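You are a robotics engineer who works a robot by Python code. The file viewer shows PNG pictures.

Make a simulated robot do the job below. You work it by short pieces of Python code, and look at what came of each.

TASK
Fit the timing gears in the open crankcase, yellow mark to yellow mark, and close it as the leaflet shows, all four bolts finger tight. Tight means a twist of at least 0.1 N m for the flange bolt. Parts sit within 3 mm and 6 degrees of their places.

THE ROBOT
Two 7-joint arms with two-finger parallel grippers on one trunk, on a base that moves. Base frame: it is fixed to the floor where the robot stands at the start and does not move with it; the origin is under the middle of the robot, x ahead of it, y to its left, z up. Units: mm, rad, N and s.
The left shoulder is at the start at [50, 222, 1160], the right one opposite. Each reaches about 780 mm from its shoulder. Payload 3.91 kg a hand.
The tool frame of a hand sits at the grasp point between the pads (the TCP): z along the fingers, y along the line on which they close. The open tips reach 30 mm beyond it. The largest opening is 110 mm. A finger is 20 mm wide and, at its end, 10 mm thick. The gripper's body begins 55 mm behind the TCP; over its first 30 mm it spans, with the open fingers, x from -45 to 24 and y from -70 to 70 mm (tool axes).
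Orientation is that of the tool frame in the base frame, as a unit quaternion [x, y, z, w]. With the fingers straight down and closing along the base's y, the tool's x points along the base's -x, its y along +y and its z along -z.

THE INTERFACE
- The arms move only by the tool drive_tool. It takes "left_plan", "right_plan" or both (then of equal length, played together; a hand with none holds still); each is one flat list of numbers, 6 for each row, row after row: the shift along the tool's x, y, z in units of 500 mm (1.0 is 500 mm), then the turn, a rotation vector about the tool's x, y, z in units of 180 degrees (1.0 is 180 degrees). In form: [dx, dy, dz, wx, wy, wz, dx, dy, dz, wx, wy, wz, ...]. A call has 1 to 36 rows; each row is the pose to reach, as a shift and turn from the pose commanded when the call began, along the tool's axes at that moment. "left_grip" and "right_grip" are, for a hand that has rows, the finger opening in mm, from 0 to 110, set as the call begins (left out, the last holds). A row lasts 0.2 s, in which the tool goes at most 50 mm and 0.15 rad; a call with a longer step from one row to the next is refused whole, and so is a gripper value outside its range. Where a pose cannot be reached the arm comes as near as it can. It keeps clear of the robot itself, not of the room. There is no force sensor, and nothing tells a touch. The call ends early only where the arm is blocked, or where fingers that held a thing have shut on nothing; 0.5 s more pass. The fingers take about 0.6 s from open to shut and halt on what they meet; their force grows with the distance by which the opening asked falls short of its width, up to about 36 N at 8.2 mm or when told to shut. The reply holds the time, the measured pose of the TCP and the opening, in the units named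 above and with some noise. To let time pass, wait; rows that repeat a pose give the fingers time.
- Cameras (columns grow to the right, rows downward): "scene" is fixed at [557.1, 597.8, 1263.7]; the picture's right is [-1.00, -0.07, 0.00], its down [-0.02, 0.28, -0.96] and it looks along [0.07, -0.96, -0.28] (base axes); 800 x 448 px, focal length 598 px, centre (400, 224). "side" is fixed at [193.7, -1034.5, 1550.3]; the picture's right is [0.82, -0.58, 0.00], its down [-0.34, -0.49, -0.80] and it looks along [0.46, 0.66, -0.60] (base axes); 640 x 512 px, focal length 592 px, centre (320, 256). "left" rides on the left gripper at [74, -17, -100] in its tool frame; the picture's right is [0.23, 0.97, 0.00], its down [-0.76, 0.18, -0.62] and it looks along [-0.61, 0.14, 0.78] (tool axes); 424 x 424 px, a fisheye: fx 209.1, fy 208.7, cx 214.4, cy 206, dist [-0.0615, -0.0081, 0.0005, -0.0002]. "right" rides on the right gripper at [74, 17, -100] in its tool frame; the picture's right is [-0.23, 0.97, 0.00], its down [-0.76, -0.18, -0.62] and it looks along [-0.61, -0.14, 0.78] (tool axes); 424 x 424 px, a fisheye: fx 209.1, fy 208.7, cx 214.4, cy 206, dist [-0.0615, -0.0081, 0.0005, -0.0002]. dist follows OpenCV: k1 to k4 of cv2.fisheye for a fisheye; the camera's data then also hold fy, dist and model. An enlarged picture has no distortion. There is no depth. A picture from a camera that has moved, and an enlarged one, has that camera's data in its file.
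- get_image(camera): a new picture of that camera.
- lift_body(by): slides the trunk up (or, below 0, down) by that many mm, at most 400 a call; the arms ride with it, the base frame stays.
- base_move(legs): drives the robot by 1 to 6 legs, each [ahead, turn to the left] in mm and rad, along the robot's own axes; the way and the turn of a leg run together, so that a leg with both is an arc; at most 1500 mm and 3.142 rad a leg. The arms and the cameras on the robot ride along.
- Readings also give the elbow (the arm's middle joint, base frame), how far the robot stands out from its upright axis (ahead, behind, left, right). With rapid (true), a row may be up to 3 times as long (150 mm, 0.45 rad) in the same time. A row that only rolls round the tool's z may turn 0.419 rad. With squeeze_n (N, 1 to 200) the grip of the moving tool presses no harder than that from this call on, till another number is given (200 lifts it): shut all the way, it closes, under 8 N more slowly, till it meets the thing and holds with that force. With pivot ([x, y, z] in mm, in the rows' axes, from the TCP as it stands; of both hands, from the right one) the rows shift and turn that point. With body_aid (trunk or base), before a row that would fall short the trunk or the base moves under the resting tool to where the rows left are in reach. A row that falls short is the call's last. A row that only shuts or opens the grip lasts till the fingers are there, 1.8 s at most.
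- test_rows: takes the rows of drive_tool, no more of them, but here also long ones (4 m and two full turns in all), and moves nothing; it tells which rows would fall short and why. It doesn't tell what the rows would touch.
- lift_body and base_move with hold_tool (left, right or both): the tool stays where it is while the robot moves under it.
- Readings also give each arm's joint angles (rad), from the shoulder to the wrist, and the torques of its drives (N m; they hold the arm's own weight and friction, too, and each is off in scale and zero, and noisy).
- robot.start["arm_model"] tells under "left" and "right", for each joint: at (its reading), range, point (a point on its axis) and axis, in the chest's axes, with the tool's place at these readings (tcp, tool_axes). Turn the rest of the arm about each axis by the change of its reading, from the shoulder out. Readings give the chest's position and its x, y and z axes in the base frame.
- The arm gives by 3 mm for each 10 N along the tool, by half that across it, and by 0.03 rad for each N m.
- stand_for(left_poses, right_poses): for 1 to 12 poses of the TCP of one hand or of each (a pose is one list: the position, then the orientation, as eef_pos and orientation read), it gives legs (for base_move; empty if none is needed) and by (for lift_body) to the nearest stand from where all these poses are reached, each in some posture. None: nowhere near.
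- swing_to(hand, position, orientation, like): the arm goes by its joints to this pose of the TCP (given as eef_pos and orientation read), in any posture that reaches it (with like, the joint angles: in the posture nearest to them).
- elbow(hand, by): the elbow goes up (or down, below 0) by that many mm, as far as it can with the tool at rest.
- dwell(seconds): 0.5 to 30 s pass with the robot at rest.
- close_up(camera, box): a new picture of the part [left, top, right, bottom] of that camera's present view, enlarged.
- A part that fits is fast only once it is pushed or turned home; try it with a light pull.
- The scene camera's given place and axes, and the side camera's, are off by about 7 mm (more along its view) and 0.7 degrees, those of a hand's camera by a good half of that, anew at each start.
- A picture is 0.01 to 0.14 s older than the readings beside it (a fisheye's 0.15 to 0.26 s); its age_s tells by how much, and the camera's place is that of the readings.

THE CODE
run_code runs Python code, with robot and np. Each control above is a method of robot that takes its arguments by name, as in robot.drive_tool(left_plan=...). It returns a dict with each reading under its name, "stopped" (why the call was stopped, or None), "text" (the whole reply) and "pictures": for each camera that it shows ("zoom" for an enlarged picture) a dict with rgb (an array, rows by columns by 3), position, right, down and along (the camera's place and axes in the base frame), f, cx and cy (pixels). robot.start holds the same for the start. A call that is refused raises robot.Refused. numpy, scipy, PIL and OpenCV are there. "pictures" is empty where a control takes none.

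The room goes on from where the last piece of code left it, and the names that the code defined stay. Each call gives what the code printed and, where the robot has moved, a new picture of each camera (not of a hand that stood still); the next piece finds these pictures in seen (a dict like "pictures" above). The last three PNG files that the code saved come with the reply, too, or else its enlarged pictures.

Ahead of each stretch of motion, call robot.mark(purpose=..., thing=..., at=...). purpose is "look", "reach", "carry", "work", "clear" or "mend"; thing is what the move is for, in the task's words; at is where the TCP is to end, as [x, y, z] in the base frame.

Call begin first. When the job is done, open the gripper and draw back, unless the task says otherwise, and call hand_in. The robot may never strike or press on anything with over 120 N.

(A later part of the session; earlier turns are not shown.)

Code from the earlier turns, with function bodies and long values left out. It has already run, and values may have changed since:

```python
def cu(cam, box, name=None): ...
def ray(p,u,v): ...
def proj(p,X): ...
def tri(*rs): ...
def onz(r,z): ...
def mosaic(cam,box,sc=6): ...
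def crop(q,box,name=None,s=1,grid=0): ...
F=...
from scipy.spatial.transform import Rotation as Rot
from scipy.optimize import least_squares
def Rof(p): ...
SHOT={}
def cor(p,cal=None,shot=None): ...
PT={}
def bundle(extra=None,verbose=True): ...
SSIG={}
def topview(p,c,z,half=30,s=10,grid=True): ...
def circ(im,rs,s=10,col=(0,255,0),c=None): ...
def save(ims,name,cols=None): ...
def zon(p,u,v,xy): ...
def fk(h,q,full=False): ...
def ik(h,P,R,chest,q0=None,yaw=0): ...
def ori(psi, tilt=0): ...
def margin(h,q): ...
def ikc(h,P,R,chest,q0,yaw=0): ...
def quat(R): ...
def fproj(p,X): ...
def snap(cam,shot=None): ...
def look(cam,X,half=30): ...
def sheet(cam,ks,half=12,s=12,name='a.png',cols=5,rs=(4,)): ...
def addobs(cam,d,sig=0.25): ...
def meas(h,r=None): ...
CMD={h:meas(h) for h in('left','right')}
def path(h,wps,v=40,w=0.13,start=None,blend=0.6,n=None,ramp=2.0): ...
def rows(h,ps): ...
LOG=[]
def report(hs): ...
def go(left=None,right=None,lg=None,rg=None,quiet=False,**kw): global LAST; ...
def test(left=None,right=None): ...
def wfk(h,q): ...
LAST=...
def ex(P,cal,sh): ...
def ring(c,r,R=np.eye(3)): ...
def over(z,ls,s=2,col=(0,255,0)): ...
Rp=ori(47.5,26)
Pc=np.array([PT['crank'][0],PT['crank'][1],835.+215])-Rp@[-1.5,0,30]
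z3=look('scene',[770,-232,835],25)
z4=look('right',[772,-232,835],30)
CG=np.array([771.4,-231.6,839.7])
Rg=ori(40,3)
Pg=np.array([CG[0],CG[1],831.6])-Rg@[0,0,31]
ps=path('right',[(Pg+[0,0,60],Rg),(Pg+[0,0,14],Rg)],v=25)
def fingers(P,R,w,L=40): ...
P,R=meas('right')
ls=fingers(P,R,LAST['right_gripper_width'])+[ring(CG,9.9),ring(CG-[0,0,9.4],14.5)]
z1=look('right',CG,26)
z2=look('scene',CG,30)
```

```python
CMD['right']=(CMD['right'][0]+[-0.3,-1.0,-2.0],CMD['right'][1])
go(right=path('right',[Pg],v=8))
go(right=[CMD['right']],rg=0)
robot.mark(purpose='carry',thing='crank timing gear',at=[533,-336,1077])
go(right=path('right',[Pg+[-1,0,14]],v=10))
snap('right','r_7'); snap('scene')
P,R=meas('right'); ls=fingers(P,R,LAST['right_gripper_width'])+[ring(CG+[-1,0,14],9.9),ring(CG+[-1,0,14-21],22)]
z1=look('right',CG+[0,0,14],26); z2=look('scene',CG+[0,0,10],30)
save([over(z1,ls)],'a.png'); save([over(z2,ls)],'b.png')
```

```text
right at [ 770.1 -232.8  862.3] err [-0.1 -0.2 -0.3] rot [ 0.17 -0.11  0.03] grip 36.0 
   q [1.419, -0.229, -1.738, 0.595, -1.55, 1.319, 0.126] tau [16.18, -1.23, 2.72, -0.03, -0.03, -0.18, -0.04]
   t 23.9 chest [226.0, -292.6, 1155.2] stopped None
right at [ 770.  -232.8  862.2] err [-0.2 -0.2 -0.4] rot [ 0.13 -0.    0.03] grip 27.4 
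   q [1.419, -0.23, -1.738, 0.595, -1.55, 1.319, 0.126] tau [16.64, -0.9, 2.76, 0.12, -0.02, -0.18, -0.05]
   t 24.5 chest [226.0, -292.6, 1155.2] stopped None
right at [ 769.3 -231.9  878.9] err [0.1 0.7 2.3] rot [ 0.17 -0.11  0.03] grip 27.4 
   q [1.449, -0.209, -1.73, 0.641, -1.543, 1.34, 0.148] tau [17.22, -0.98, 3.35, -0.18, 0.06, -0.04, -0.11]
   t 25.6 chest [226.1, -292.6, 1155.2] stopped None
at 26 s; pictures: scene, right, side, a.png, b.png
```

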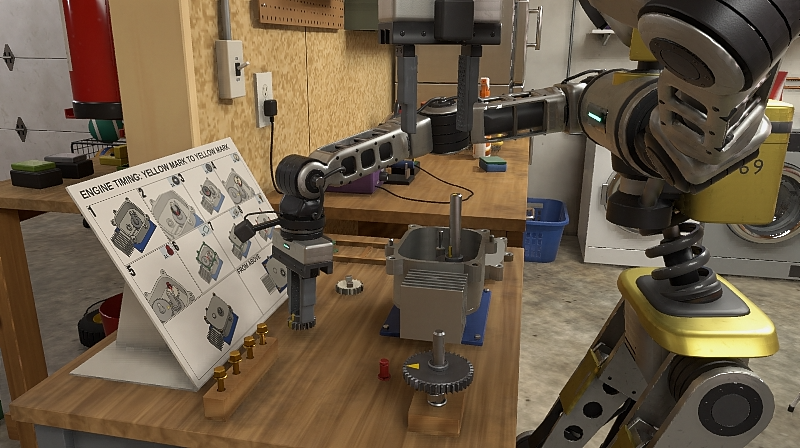

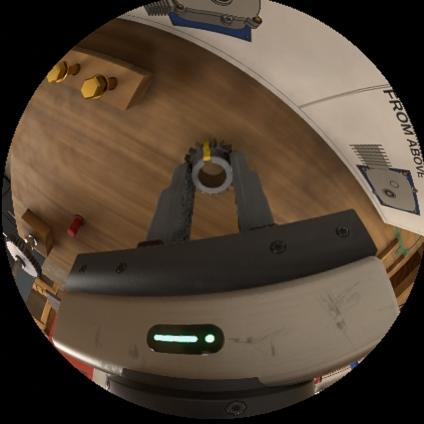

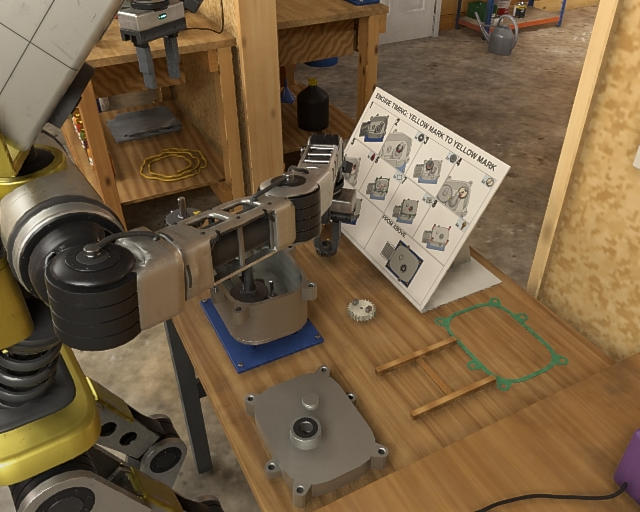

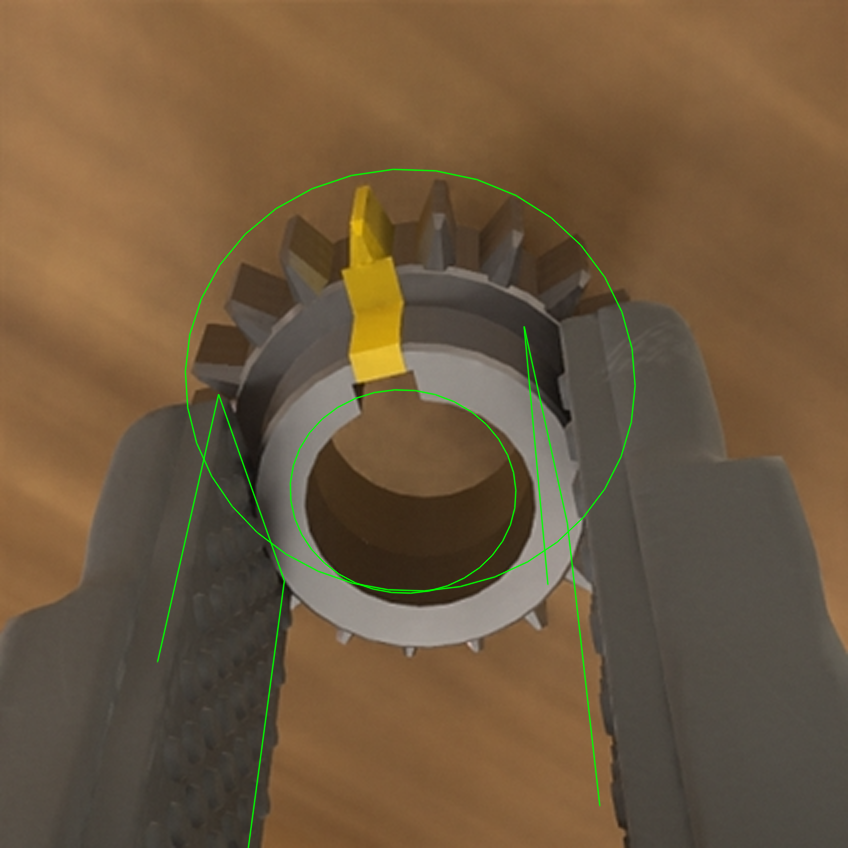

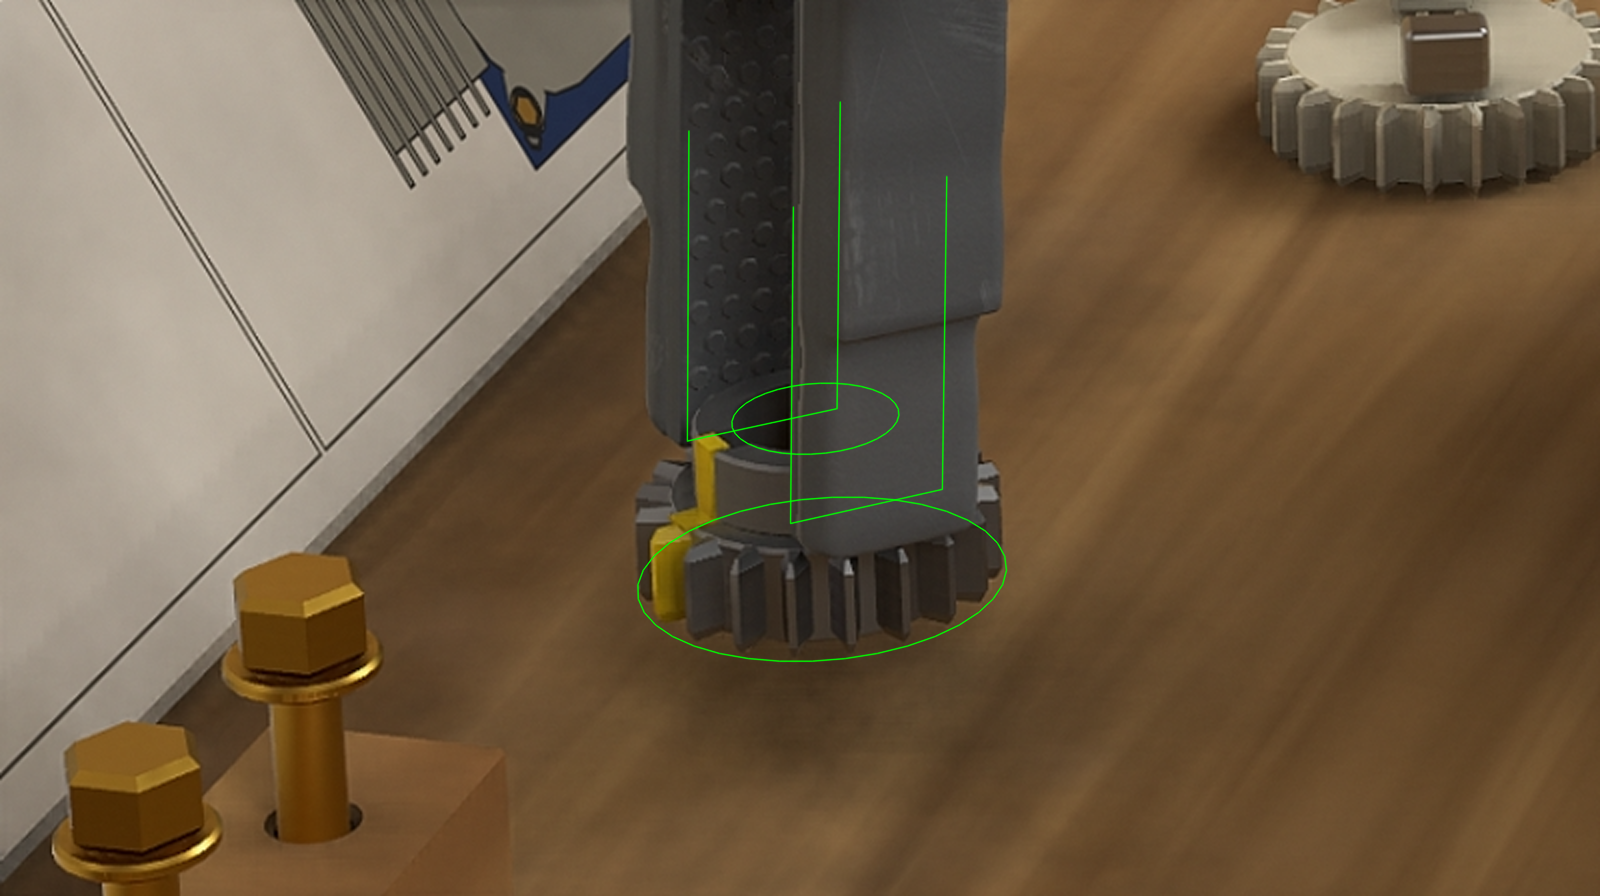

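```python
Rp=ori(47.5,3); Pc=np.array([PT['crank'][0],PT['crank'][1],1044.])-Rp@[0,0,31]
ps=path('right',[[752,-240,1000],(Pc+[70,30,16],Rp),(Pc+[0,0,10],Rp),(Pc,Rp)],v=30)
go(right=ps+[ps[-1]])
snap('right','r_8'); snap('scene'); snap('side')
P,R=meas('right'); top=np.array([PT['crank'][0],PT['crank'][1],P[2]-22.5])
ls=[ring(top,9.9),ring(top-[0,0,22],9.9),ring(PT['crank'],7.5),ring(top-[0,0,20.5],21.7)]
z1=look('right',top-[0,0,12],24); z2=look('scene',top-[0,0,15],30)
save([over(z1,ls)],'a.png'); save([over(z2,ls)],'b.png')
sheet('right',['hA','hB','hC','d1','d2','bore','pin','hD','red','camtop'],name='c.png')
```

```text
right at [ 531.1 -335.  1076.2] err [-2.   1.3  1.2] rot [ 0.21 -0.04 -0.32] grip 27.4 
   q [1.881, 0.449, -1.464, 2.107, -1.248, 1.593, 0.846] tau [11.23, 0.59, 4.5, -1.74, -0.15, -0.1, -0.11]
   t 29.0 chest [226.0, -292.6, 1154.9] stopped None
at 29 s; pictures: scene, right, side, a.png, b.png, c.png
```

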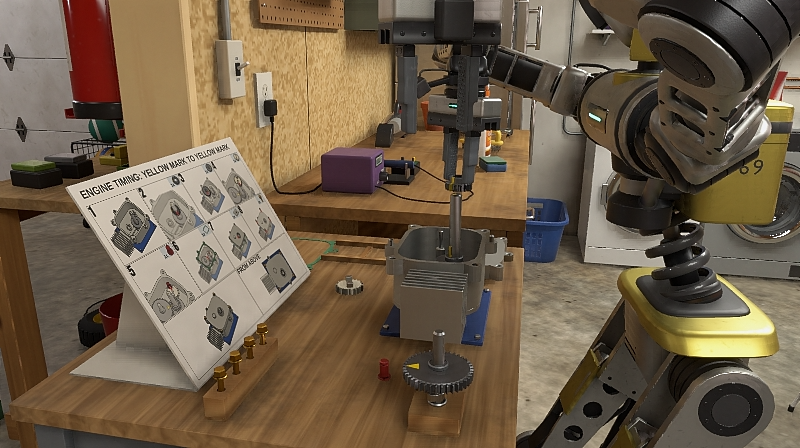

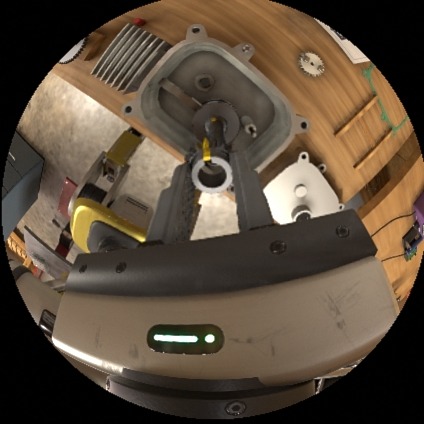

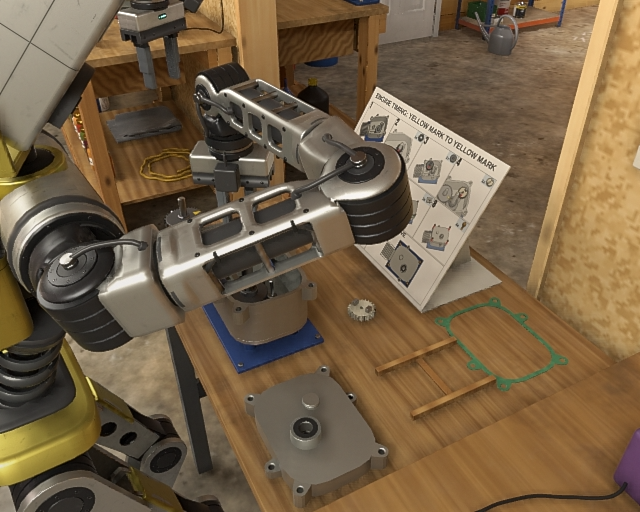

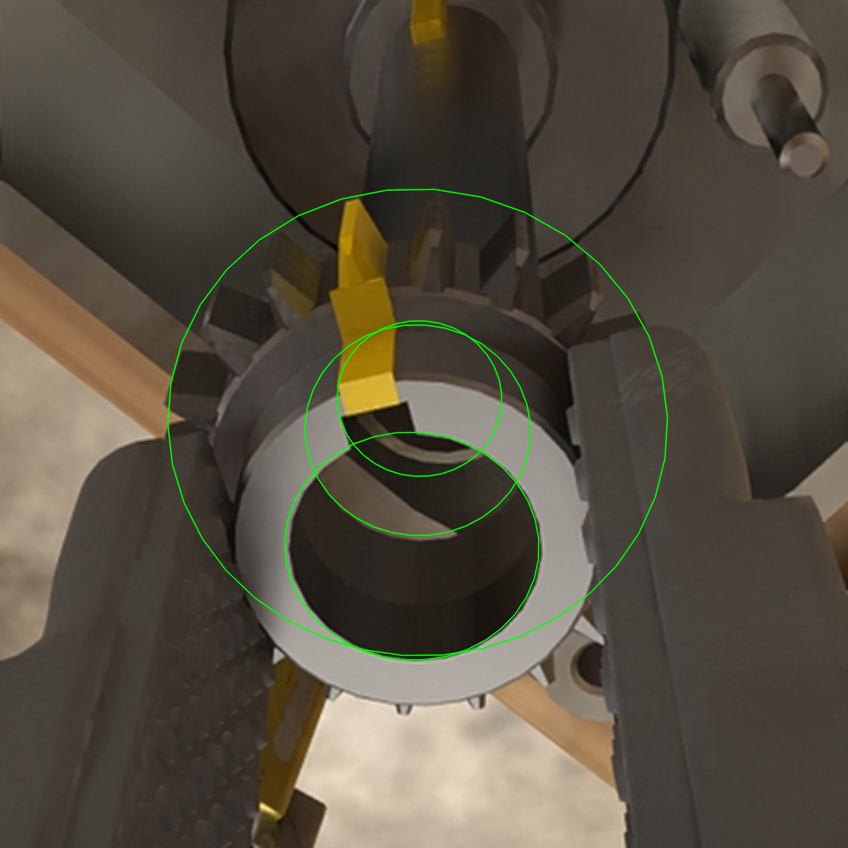

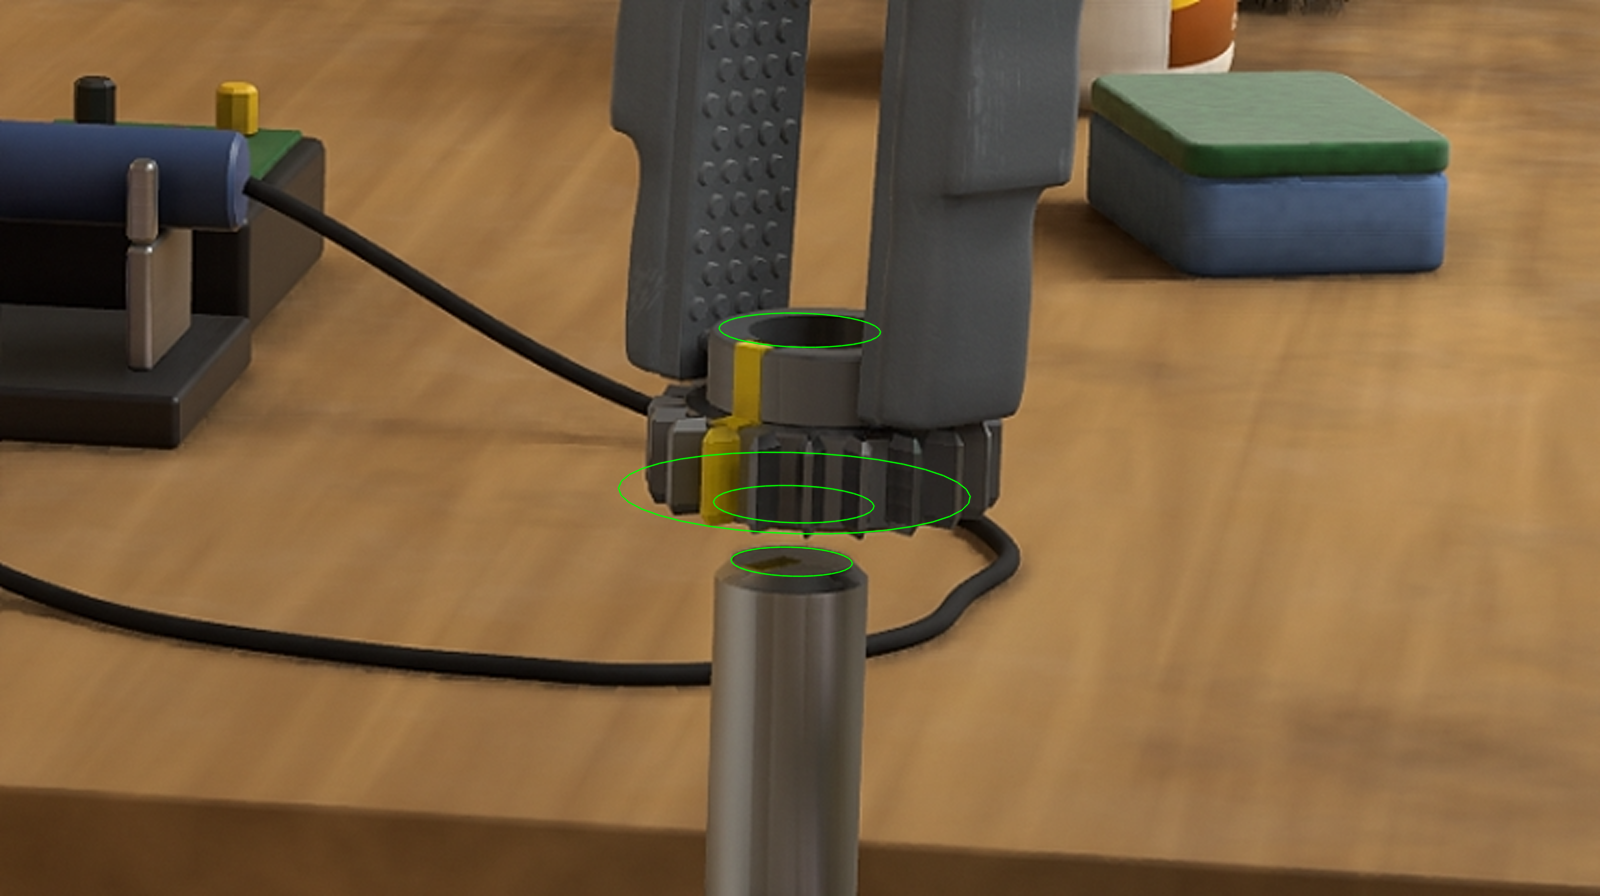

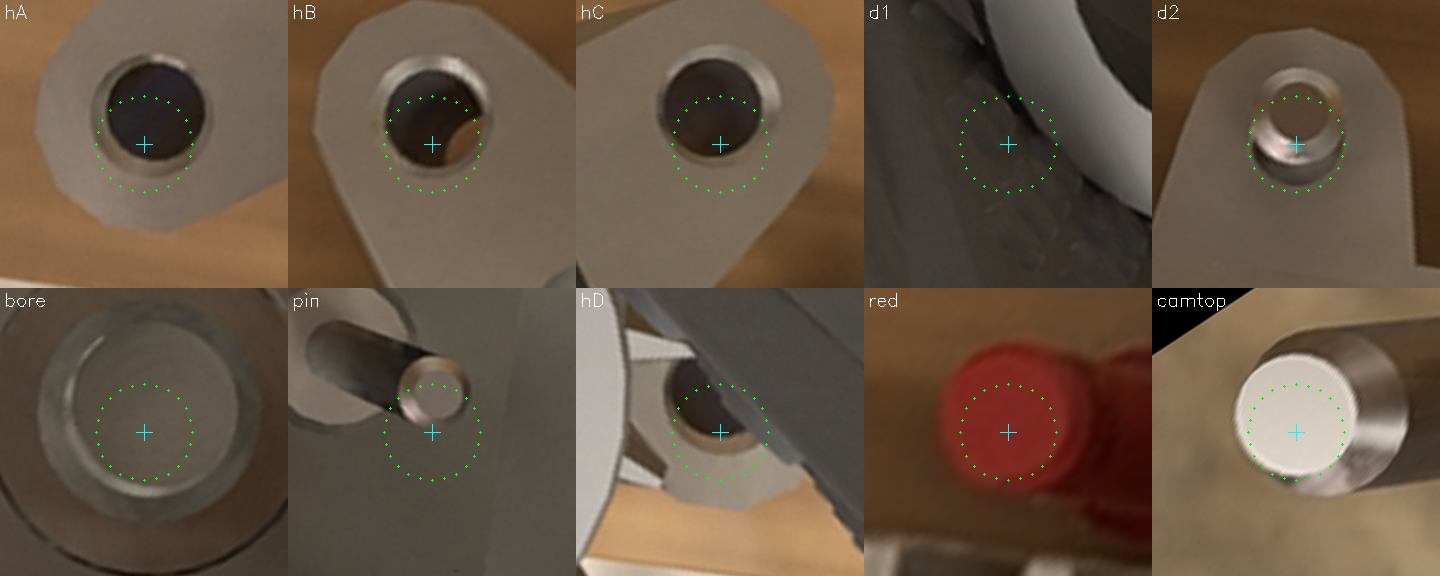

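```python
addobs('right',dict(hA=(152,116),hB=(434,116),hC=(720,106),d2=(1298,111),bore=(150,410),pin=(435,393),hD=(723,396,.5),red=(1000,416,.4),camtop=(1295,413,.4)))
def pnp(shot,sig=(2,2,2,.004,.004,.004)):
    obs=[(k,o) for k,v in F.items() for o in v if o[0].get('shot')==shot]
    def res(e): return np.concatenate([(proj(cor(o[0],None,{shot:e}),PT[k])-[o[1],o[2]])/o[3] for k,o in obs]+[e/np.array(sig)])
    s=least_squares(res,np.zeros(6),x_scale=np.array(sig)); SHOT[shot]=s.x; SSIG[shot]=np.array(sig); R=obs[0][1][0]['_R']
    print(shot,'shift',(R@s.x[:3]).round(2),'rot',np.degrees(R@s.x[3:]).round(2),'res',np.abs(s.fun[:-6]).max().round(1))
for k in ['l_1','l_2','r_1','r_2']: SSIG[k]=np.array([1.5,1.5,1.5,.003,.003,.003])
pnp('r_8')
print('gear top',tri(ray(cor(z1),415/2,547/2),ray(cor(z2),829/2,331/2)))
print('gear top on z',onz(ray(cor(z1),415/2,547/2),top[2]), 'gear bottom',onz(ray(cor(z1),419/2,434/2),top[2]-22),'mark',onz(ray(cor(z1),369/2,395/2),top[2]))
print(PT['crank'])
save([circ(topview(z1,PT['crank'],top[2],20,15),[9.9,14.5],15),circ(topview(z1,PT['crank'],PT['crank'][2],20,15),[7.5],15)],'a.png')
```

```text
r_8 shift [-3.28  0.79  0.18] rot [-0.11 -0.16 -0.24] res 2.4
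gear top (array([ 530.977, -334.463, 1053.617]), [0.4, 0.4])
gear top on z [ 531.476 -334.365 1053.7  ] gear bottom [ 531.187 -334.472 1031.7  ] mark [ 540.023 -324.691 1053.7  ]
[ 534.158 -335.091 1024.353]
at 29 s; pictures: a.png
```

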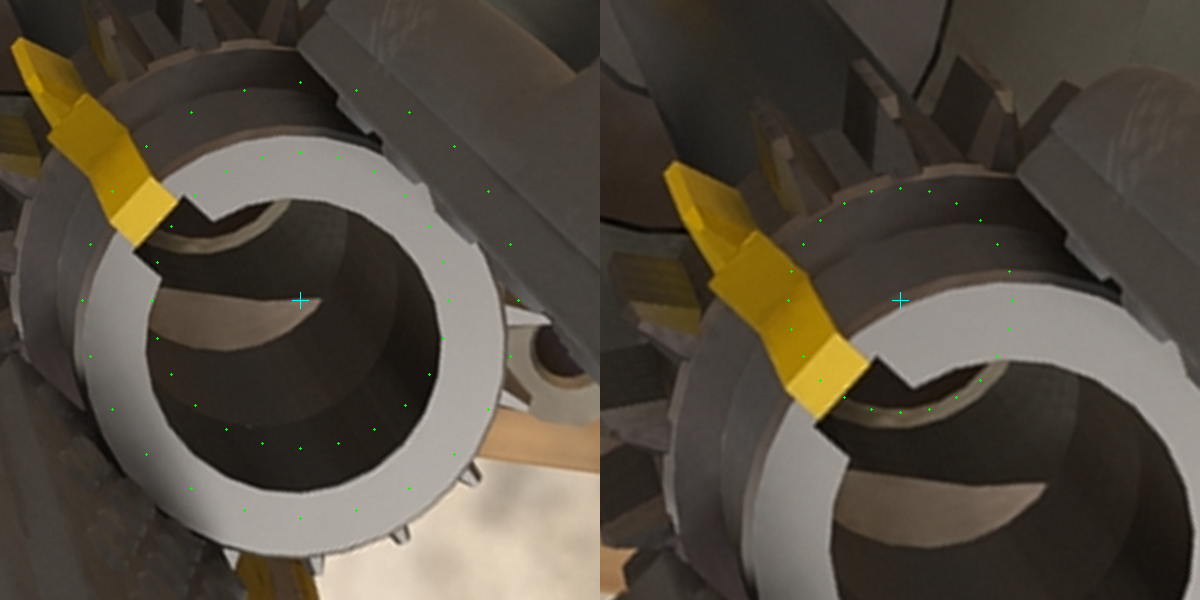

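```python
def rel(h,d,dpsi=0):
    return (CMD[h][0]+np.array(d,float),Rot.from_euler('z',dpsi,degrees=True).as_matrix()@CMD[h][1])
robot.mark(purpose='carry',thing='crank timing gear',at=[536,-337,973])
go(right=path('right',[rel('right',[3.1,-0.6,-5])],v=5))
snap('right','r_9'); snap('scene')
P,R=meas('right'); top=np.array([PT['crank'][0],PT['crank'][1],P[2]-22.5])
ls=[ring(top,9.9),ring(PT['crank'],7.5),ring(top-[0,0,20.5],21.7)]
SHOT['r_9']=SHOT['r_8']
z1=look('right',top-[0,0,12],24); z2=look('scene',top-[0,0,15],30)
save([over(z1,ls),over(z2,ls)[:,400:1248]],'a.png')
```

```text
right at [ 535.7 -335.8 1071.2] err [-0.5  1.1  1.2] rot [ 0.21 -0.04 -0.32] grip 27.4 
   q [1.869, 0.454, -1.477, 2.101, -1.267, 1.588, 0.833] tau [11.45, 0.04, 4.58, -1.91, -0.14, -0.18, -0.07]
   t 30.0 chest [226.0, -292.6, 1154.9] stopped None
at 30 s; pictures: scene, right, side, a.png
```

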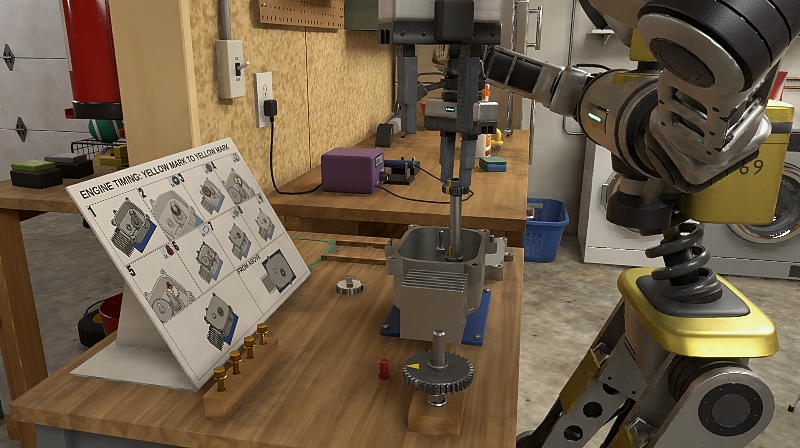

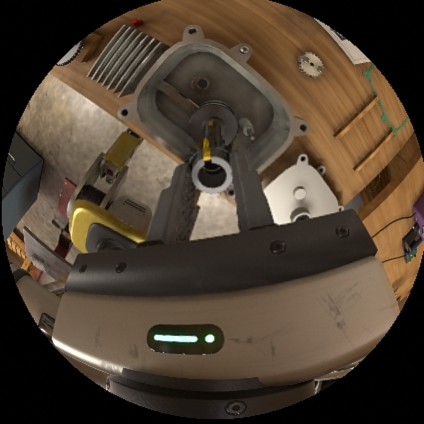

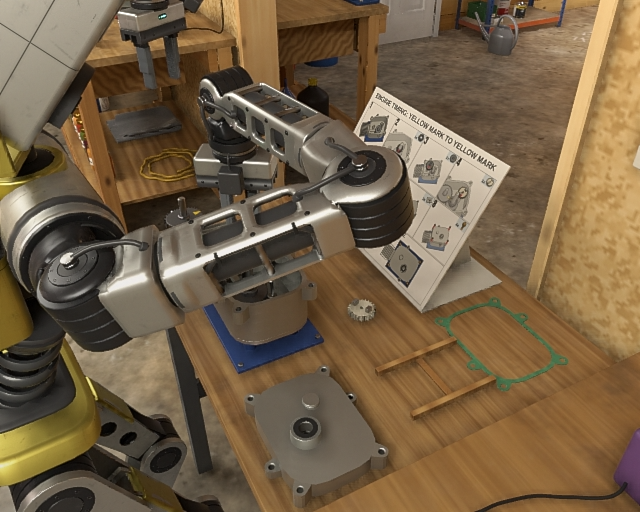

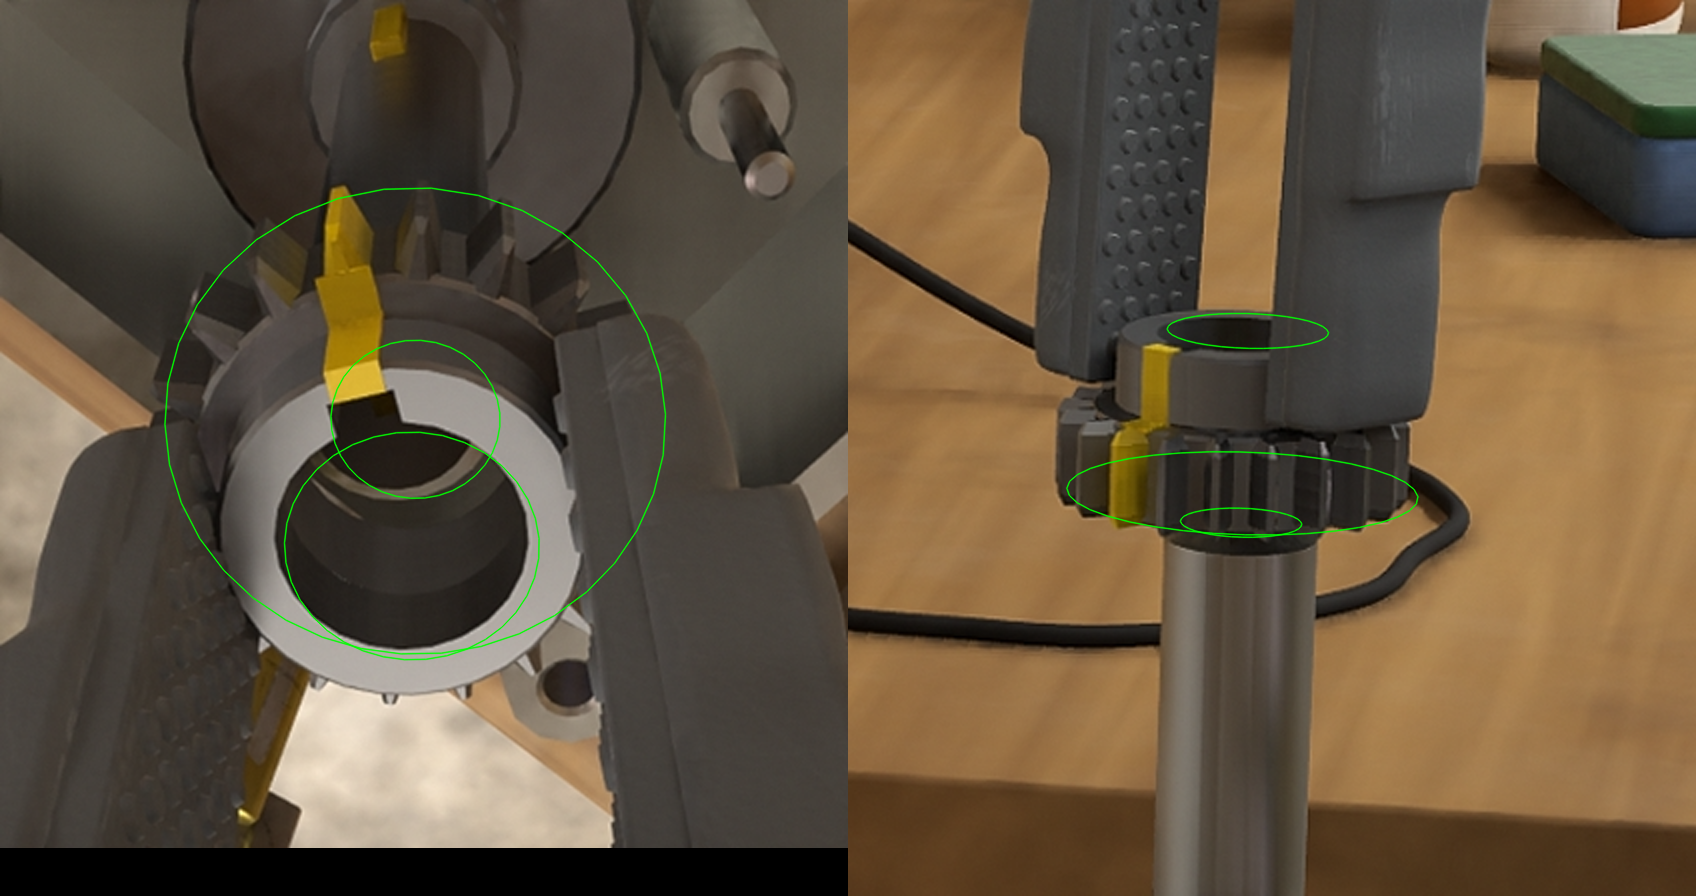

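```python
go(right=path('right',[rel('right',[-0.5,0,-12])],v=6))
e=meas('right')[0]-CMD['right'][0]
if e[2]<2.8:
    go(right=path('right',[rel('right',[0,0,-69])],v=16))
snap('right','r_10'); snap('scene')
P,R=meas('right'); top=np.array([PT['crank'][0],PT['crank'][1],P[2]-22.5])
SHOT['r_10']=SHOT['r_8']
z1=look('right',top-[0,0,12],30); z2=look('scene',top-[0,0,15],30); z3=look('scene',PT['crank'],30)
save([over(z1,[]),over(z2,[ring(top-[0,0,20.5],21.7)])[:,400:1248]],'a.png'); save([over(z3,[ring(PT['crank'],7.5)])],'b.png')
```

```text
right at [ 535.1 -336.4 1060.5] err [-0.6  0.5  2.5] rot [ 0.22  0.22 -0.21] grip 27.4 
   q [1.848, 0.454, -1.494, 2.115, -1.292, 1.569, 0.838] tau [11.33, 1.33, 4.07, -1.83, -0.75, 0.16, -0.05]
   t 31.2 chest [225.7, -292.5, 1154.9] stopped None
right at [ 534.6 -335.5  990.2] err [-1.1  1.4  1.2] rot [ 0.16  0.07 -0.21] grip 27.4 
   q [1.719, 0.45, -1.62, 2.168, -1.491, 1.473, 0.874] tau [12.11, 0.1, 4.72, -1.23, -0.56, 0.04, -0.07]
   t 33.0 chest [225.7, -292.6, 1154.9] stopped None
at 33 s; pictures: scene, right, side, a.png, b.png
```

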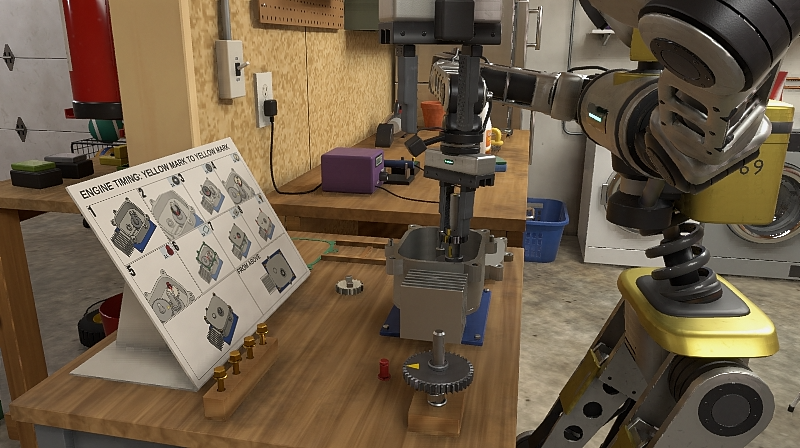

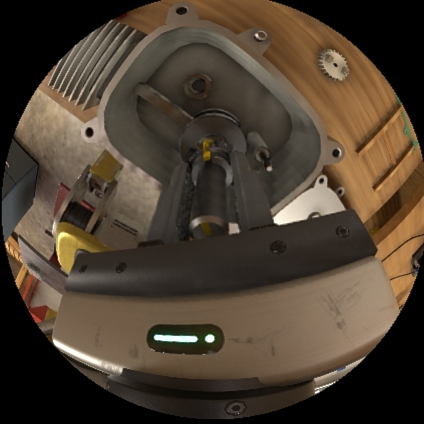

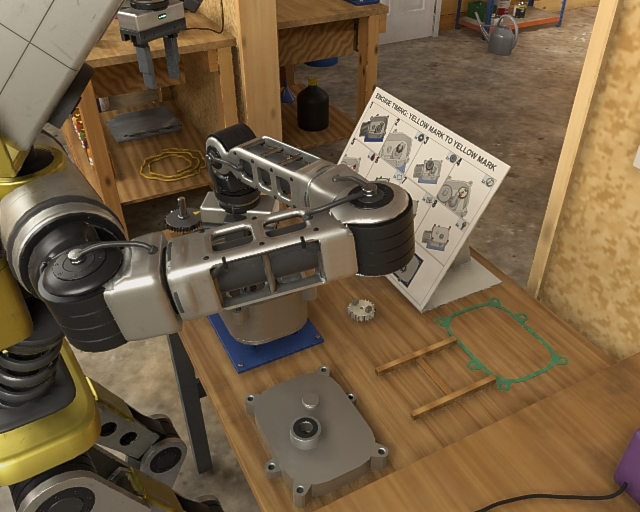

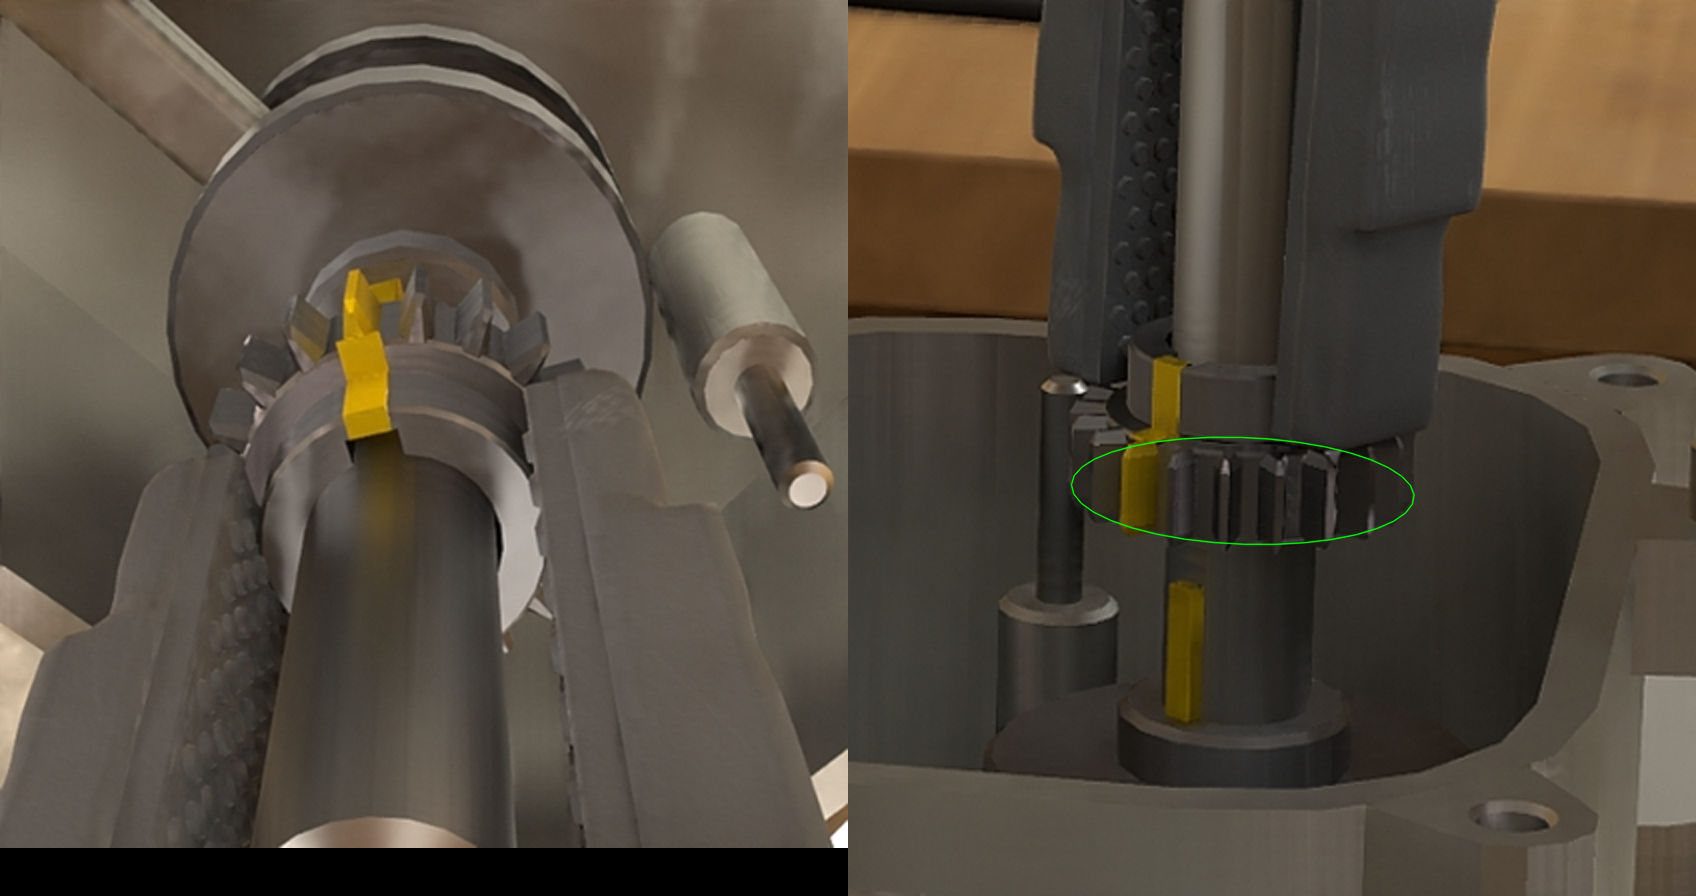

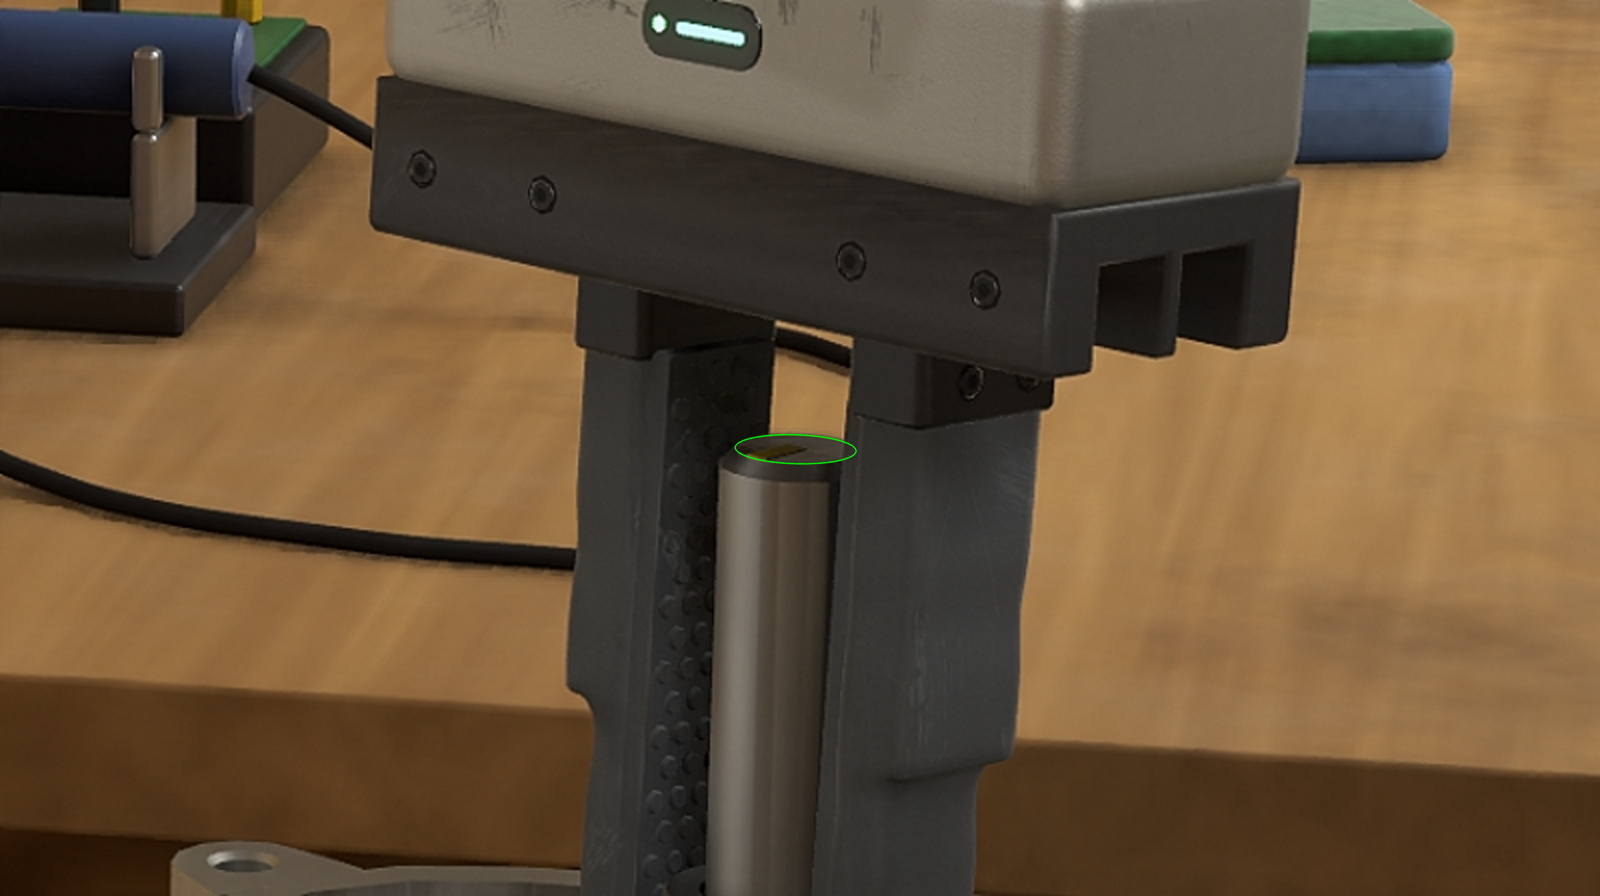

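```python
go(right=path('right',[rel('right',[0,0,-18])],v=6))
snap('scene')
P,R=meas('right'); top=np.array([PT['crank'][0],PT['crank'][1],P[2]-22.5])
z2=look('scene',top-[0,0,10],30); z3=look('scene',PT['crank'],30)
save([over(z2,[ring(top-[0,0,20.5],21.7)])[:,400:1248],over(z3,[])[:,400:1248]],'a.png')
```

```text
right at [ 533.8 -336.   971.7] err [-1.9  0.9  0.7] rot [ 0.2  -0.04 -0.21] grip 27.4 
   q [1.686, 0.45, -1.653, 2.173, -1.545, 1.449, 0.883] tau [12.06, 0.23, 4.64, -1.04, -0.52, 0.11, -0.08]
   t 34.5 chest [225.9, -292.5, 1154.9] stopped None
at 35 s; pictures: scene, right, side, a.png
```

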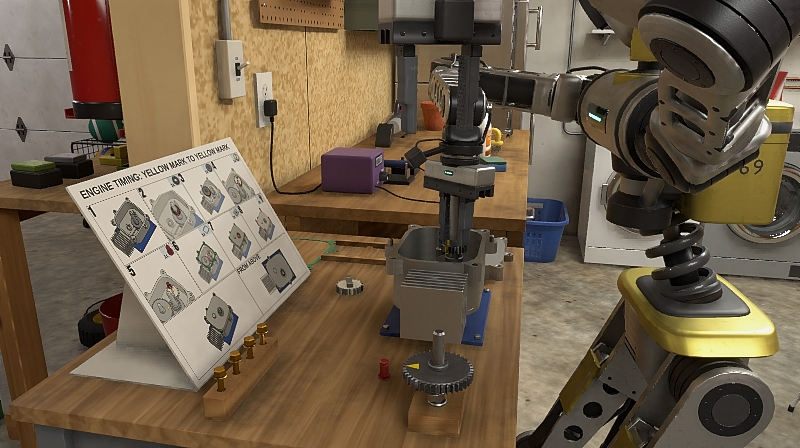

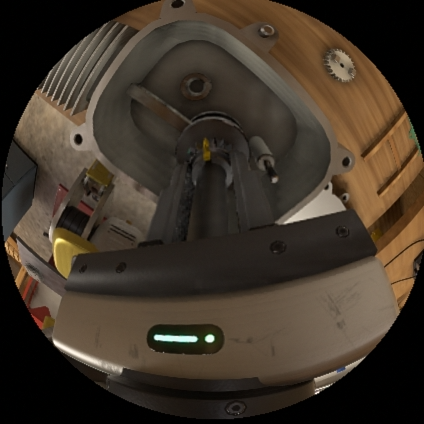

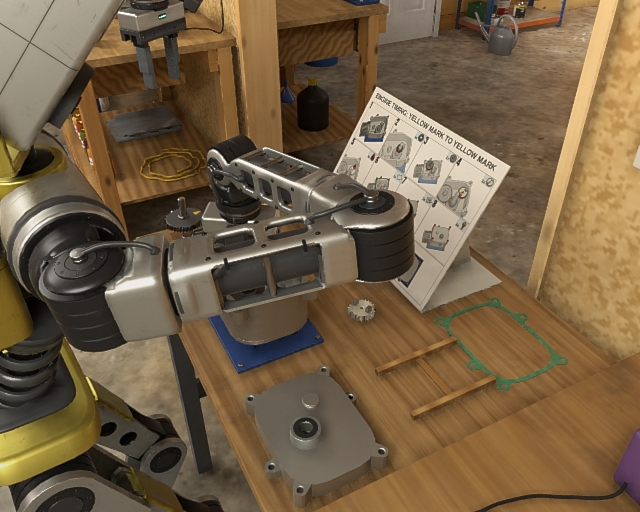

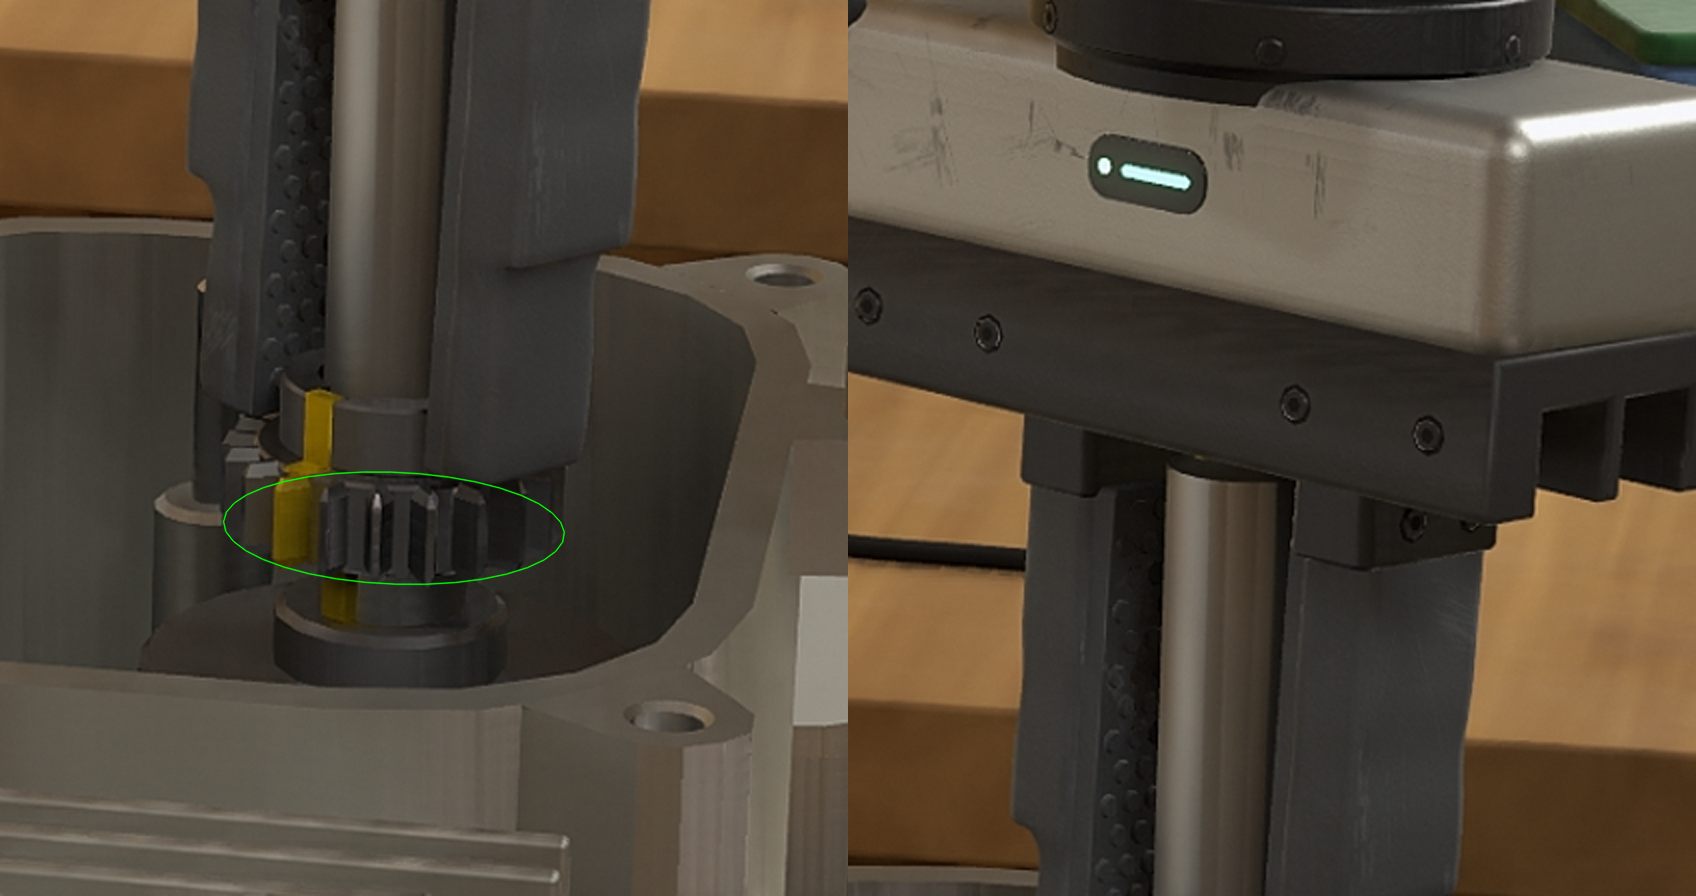

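```python
robot.mark(purpose='clear',thing='crank timing gear',at=CMD['right'][0].tolist())
go(right=[CMD['right']],rg=38)
snap('scene'); snap('right','r_11'); SHOT['r_11']=SHOT['r_8']
top=np.array([PT['crank'][0],PT['crank'][1],940.])
z2=look('scene',top-[0,0,10],30); z1=look('right',top,30)
save([over(z2,[ring(top-[0,0,20.5],21.7),ring(top,14)])[:,400:1248],over(z1,[])],'a.png')
sheet('right',['hA','hB','hC','d2','bore','pin','wg'],name='b.png',cols=4)
```

```text
right at [ 535.7 -335.3  971.5] err [0.  1.6 0.5] rot [ 0.05  0.02 -0.21] grip 37.6 
   q [1.686, 0.449, -1.653, 2.169, -1.545, 1.45, 0.88] tau [11.94, 0.35, 4.47, -0.23, -0.05, -0.1, -0.06]
   t 35.2 chest [226.0, -292.6, 1154.9] stopped None
at 35 s; pictures: scene, right, side, a.png, b.png
```

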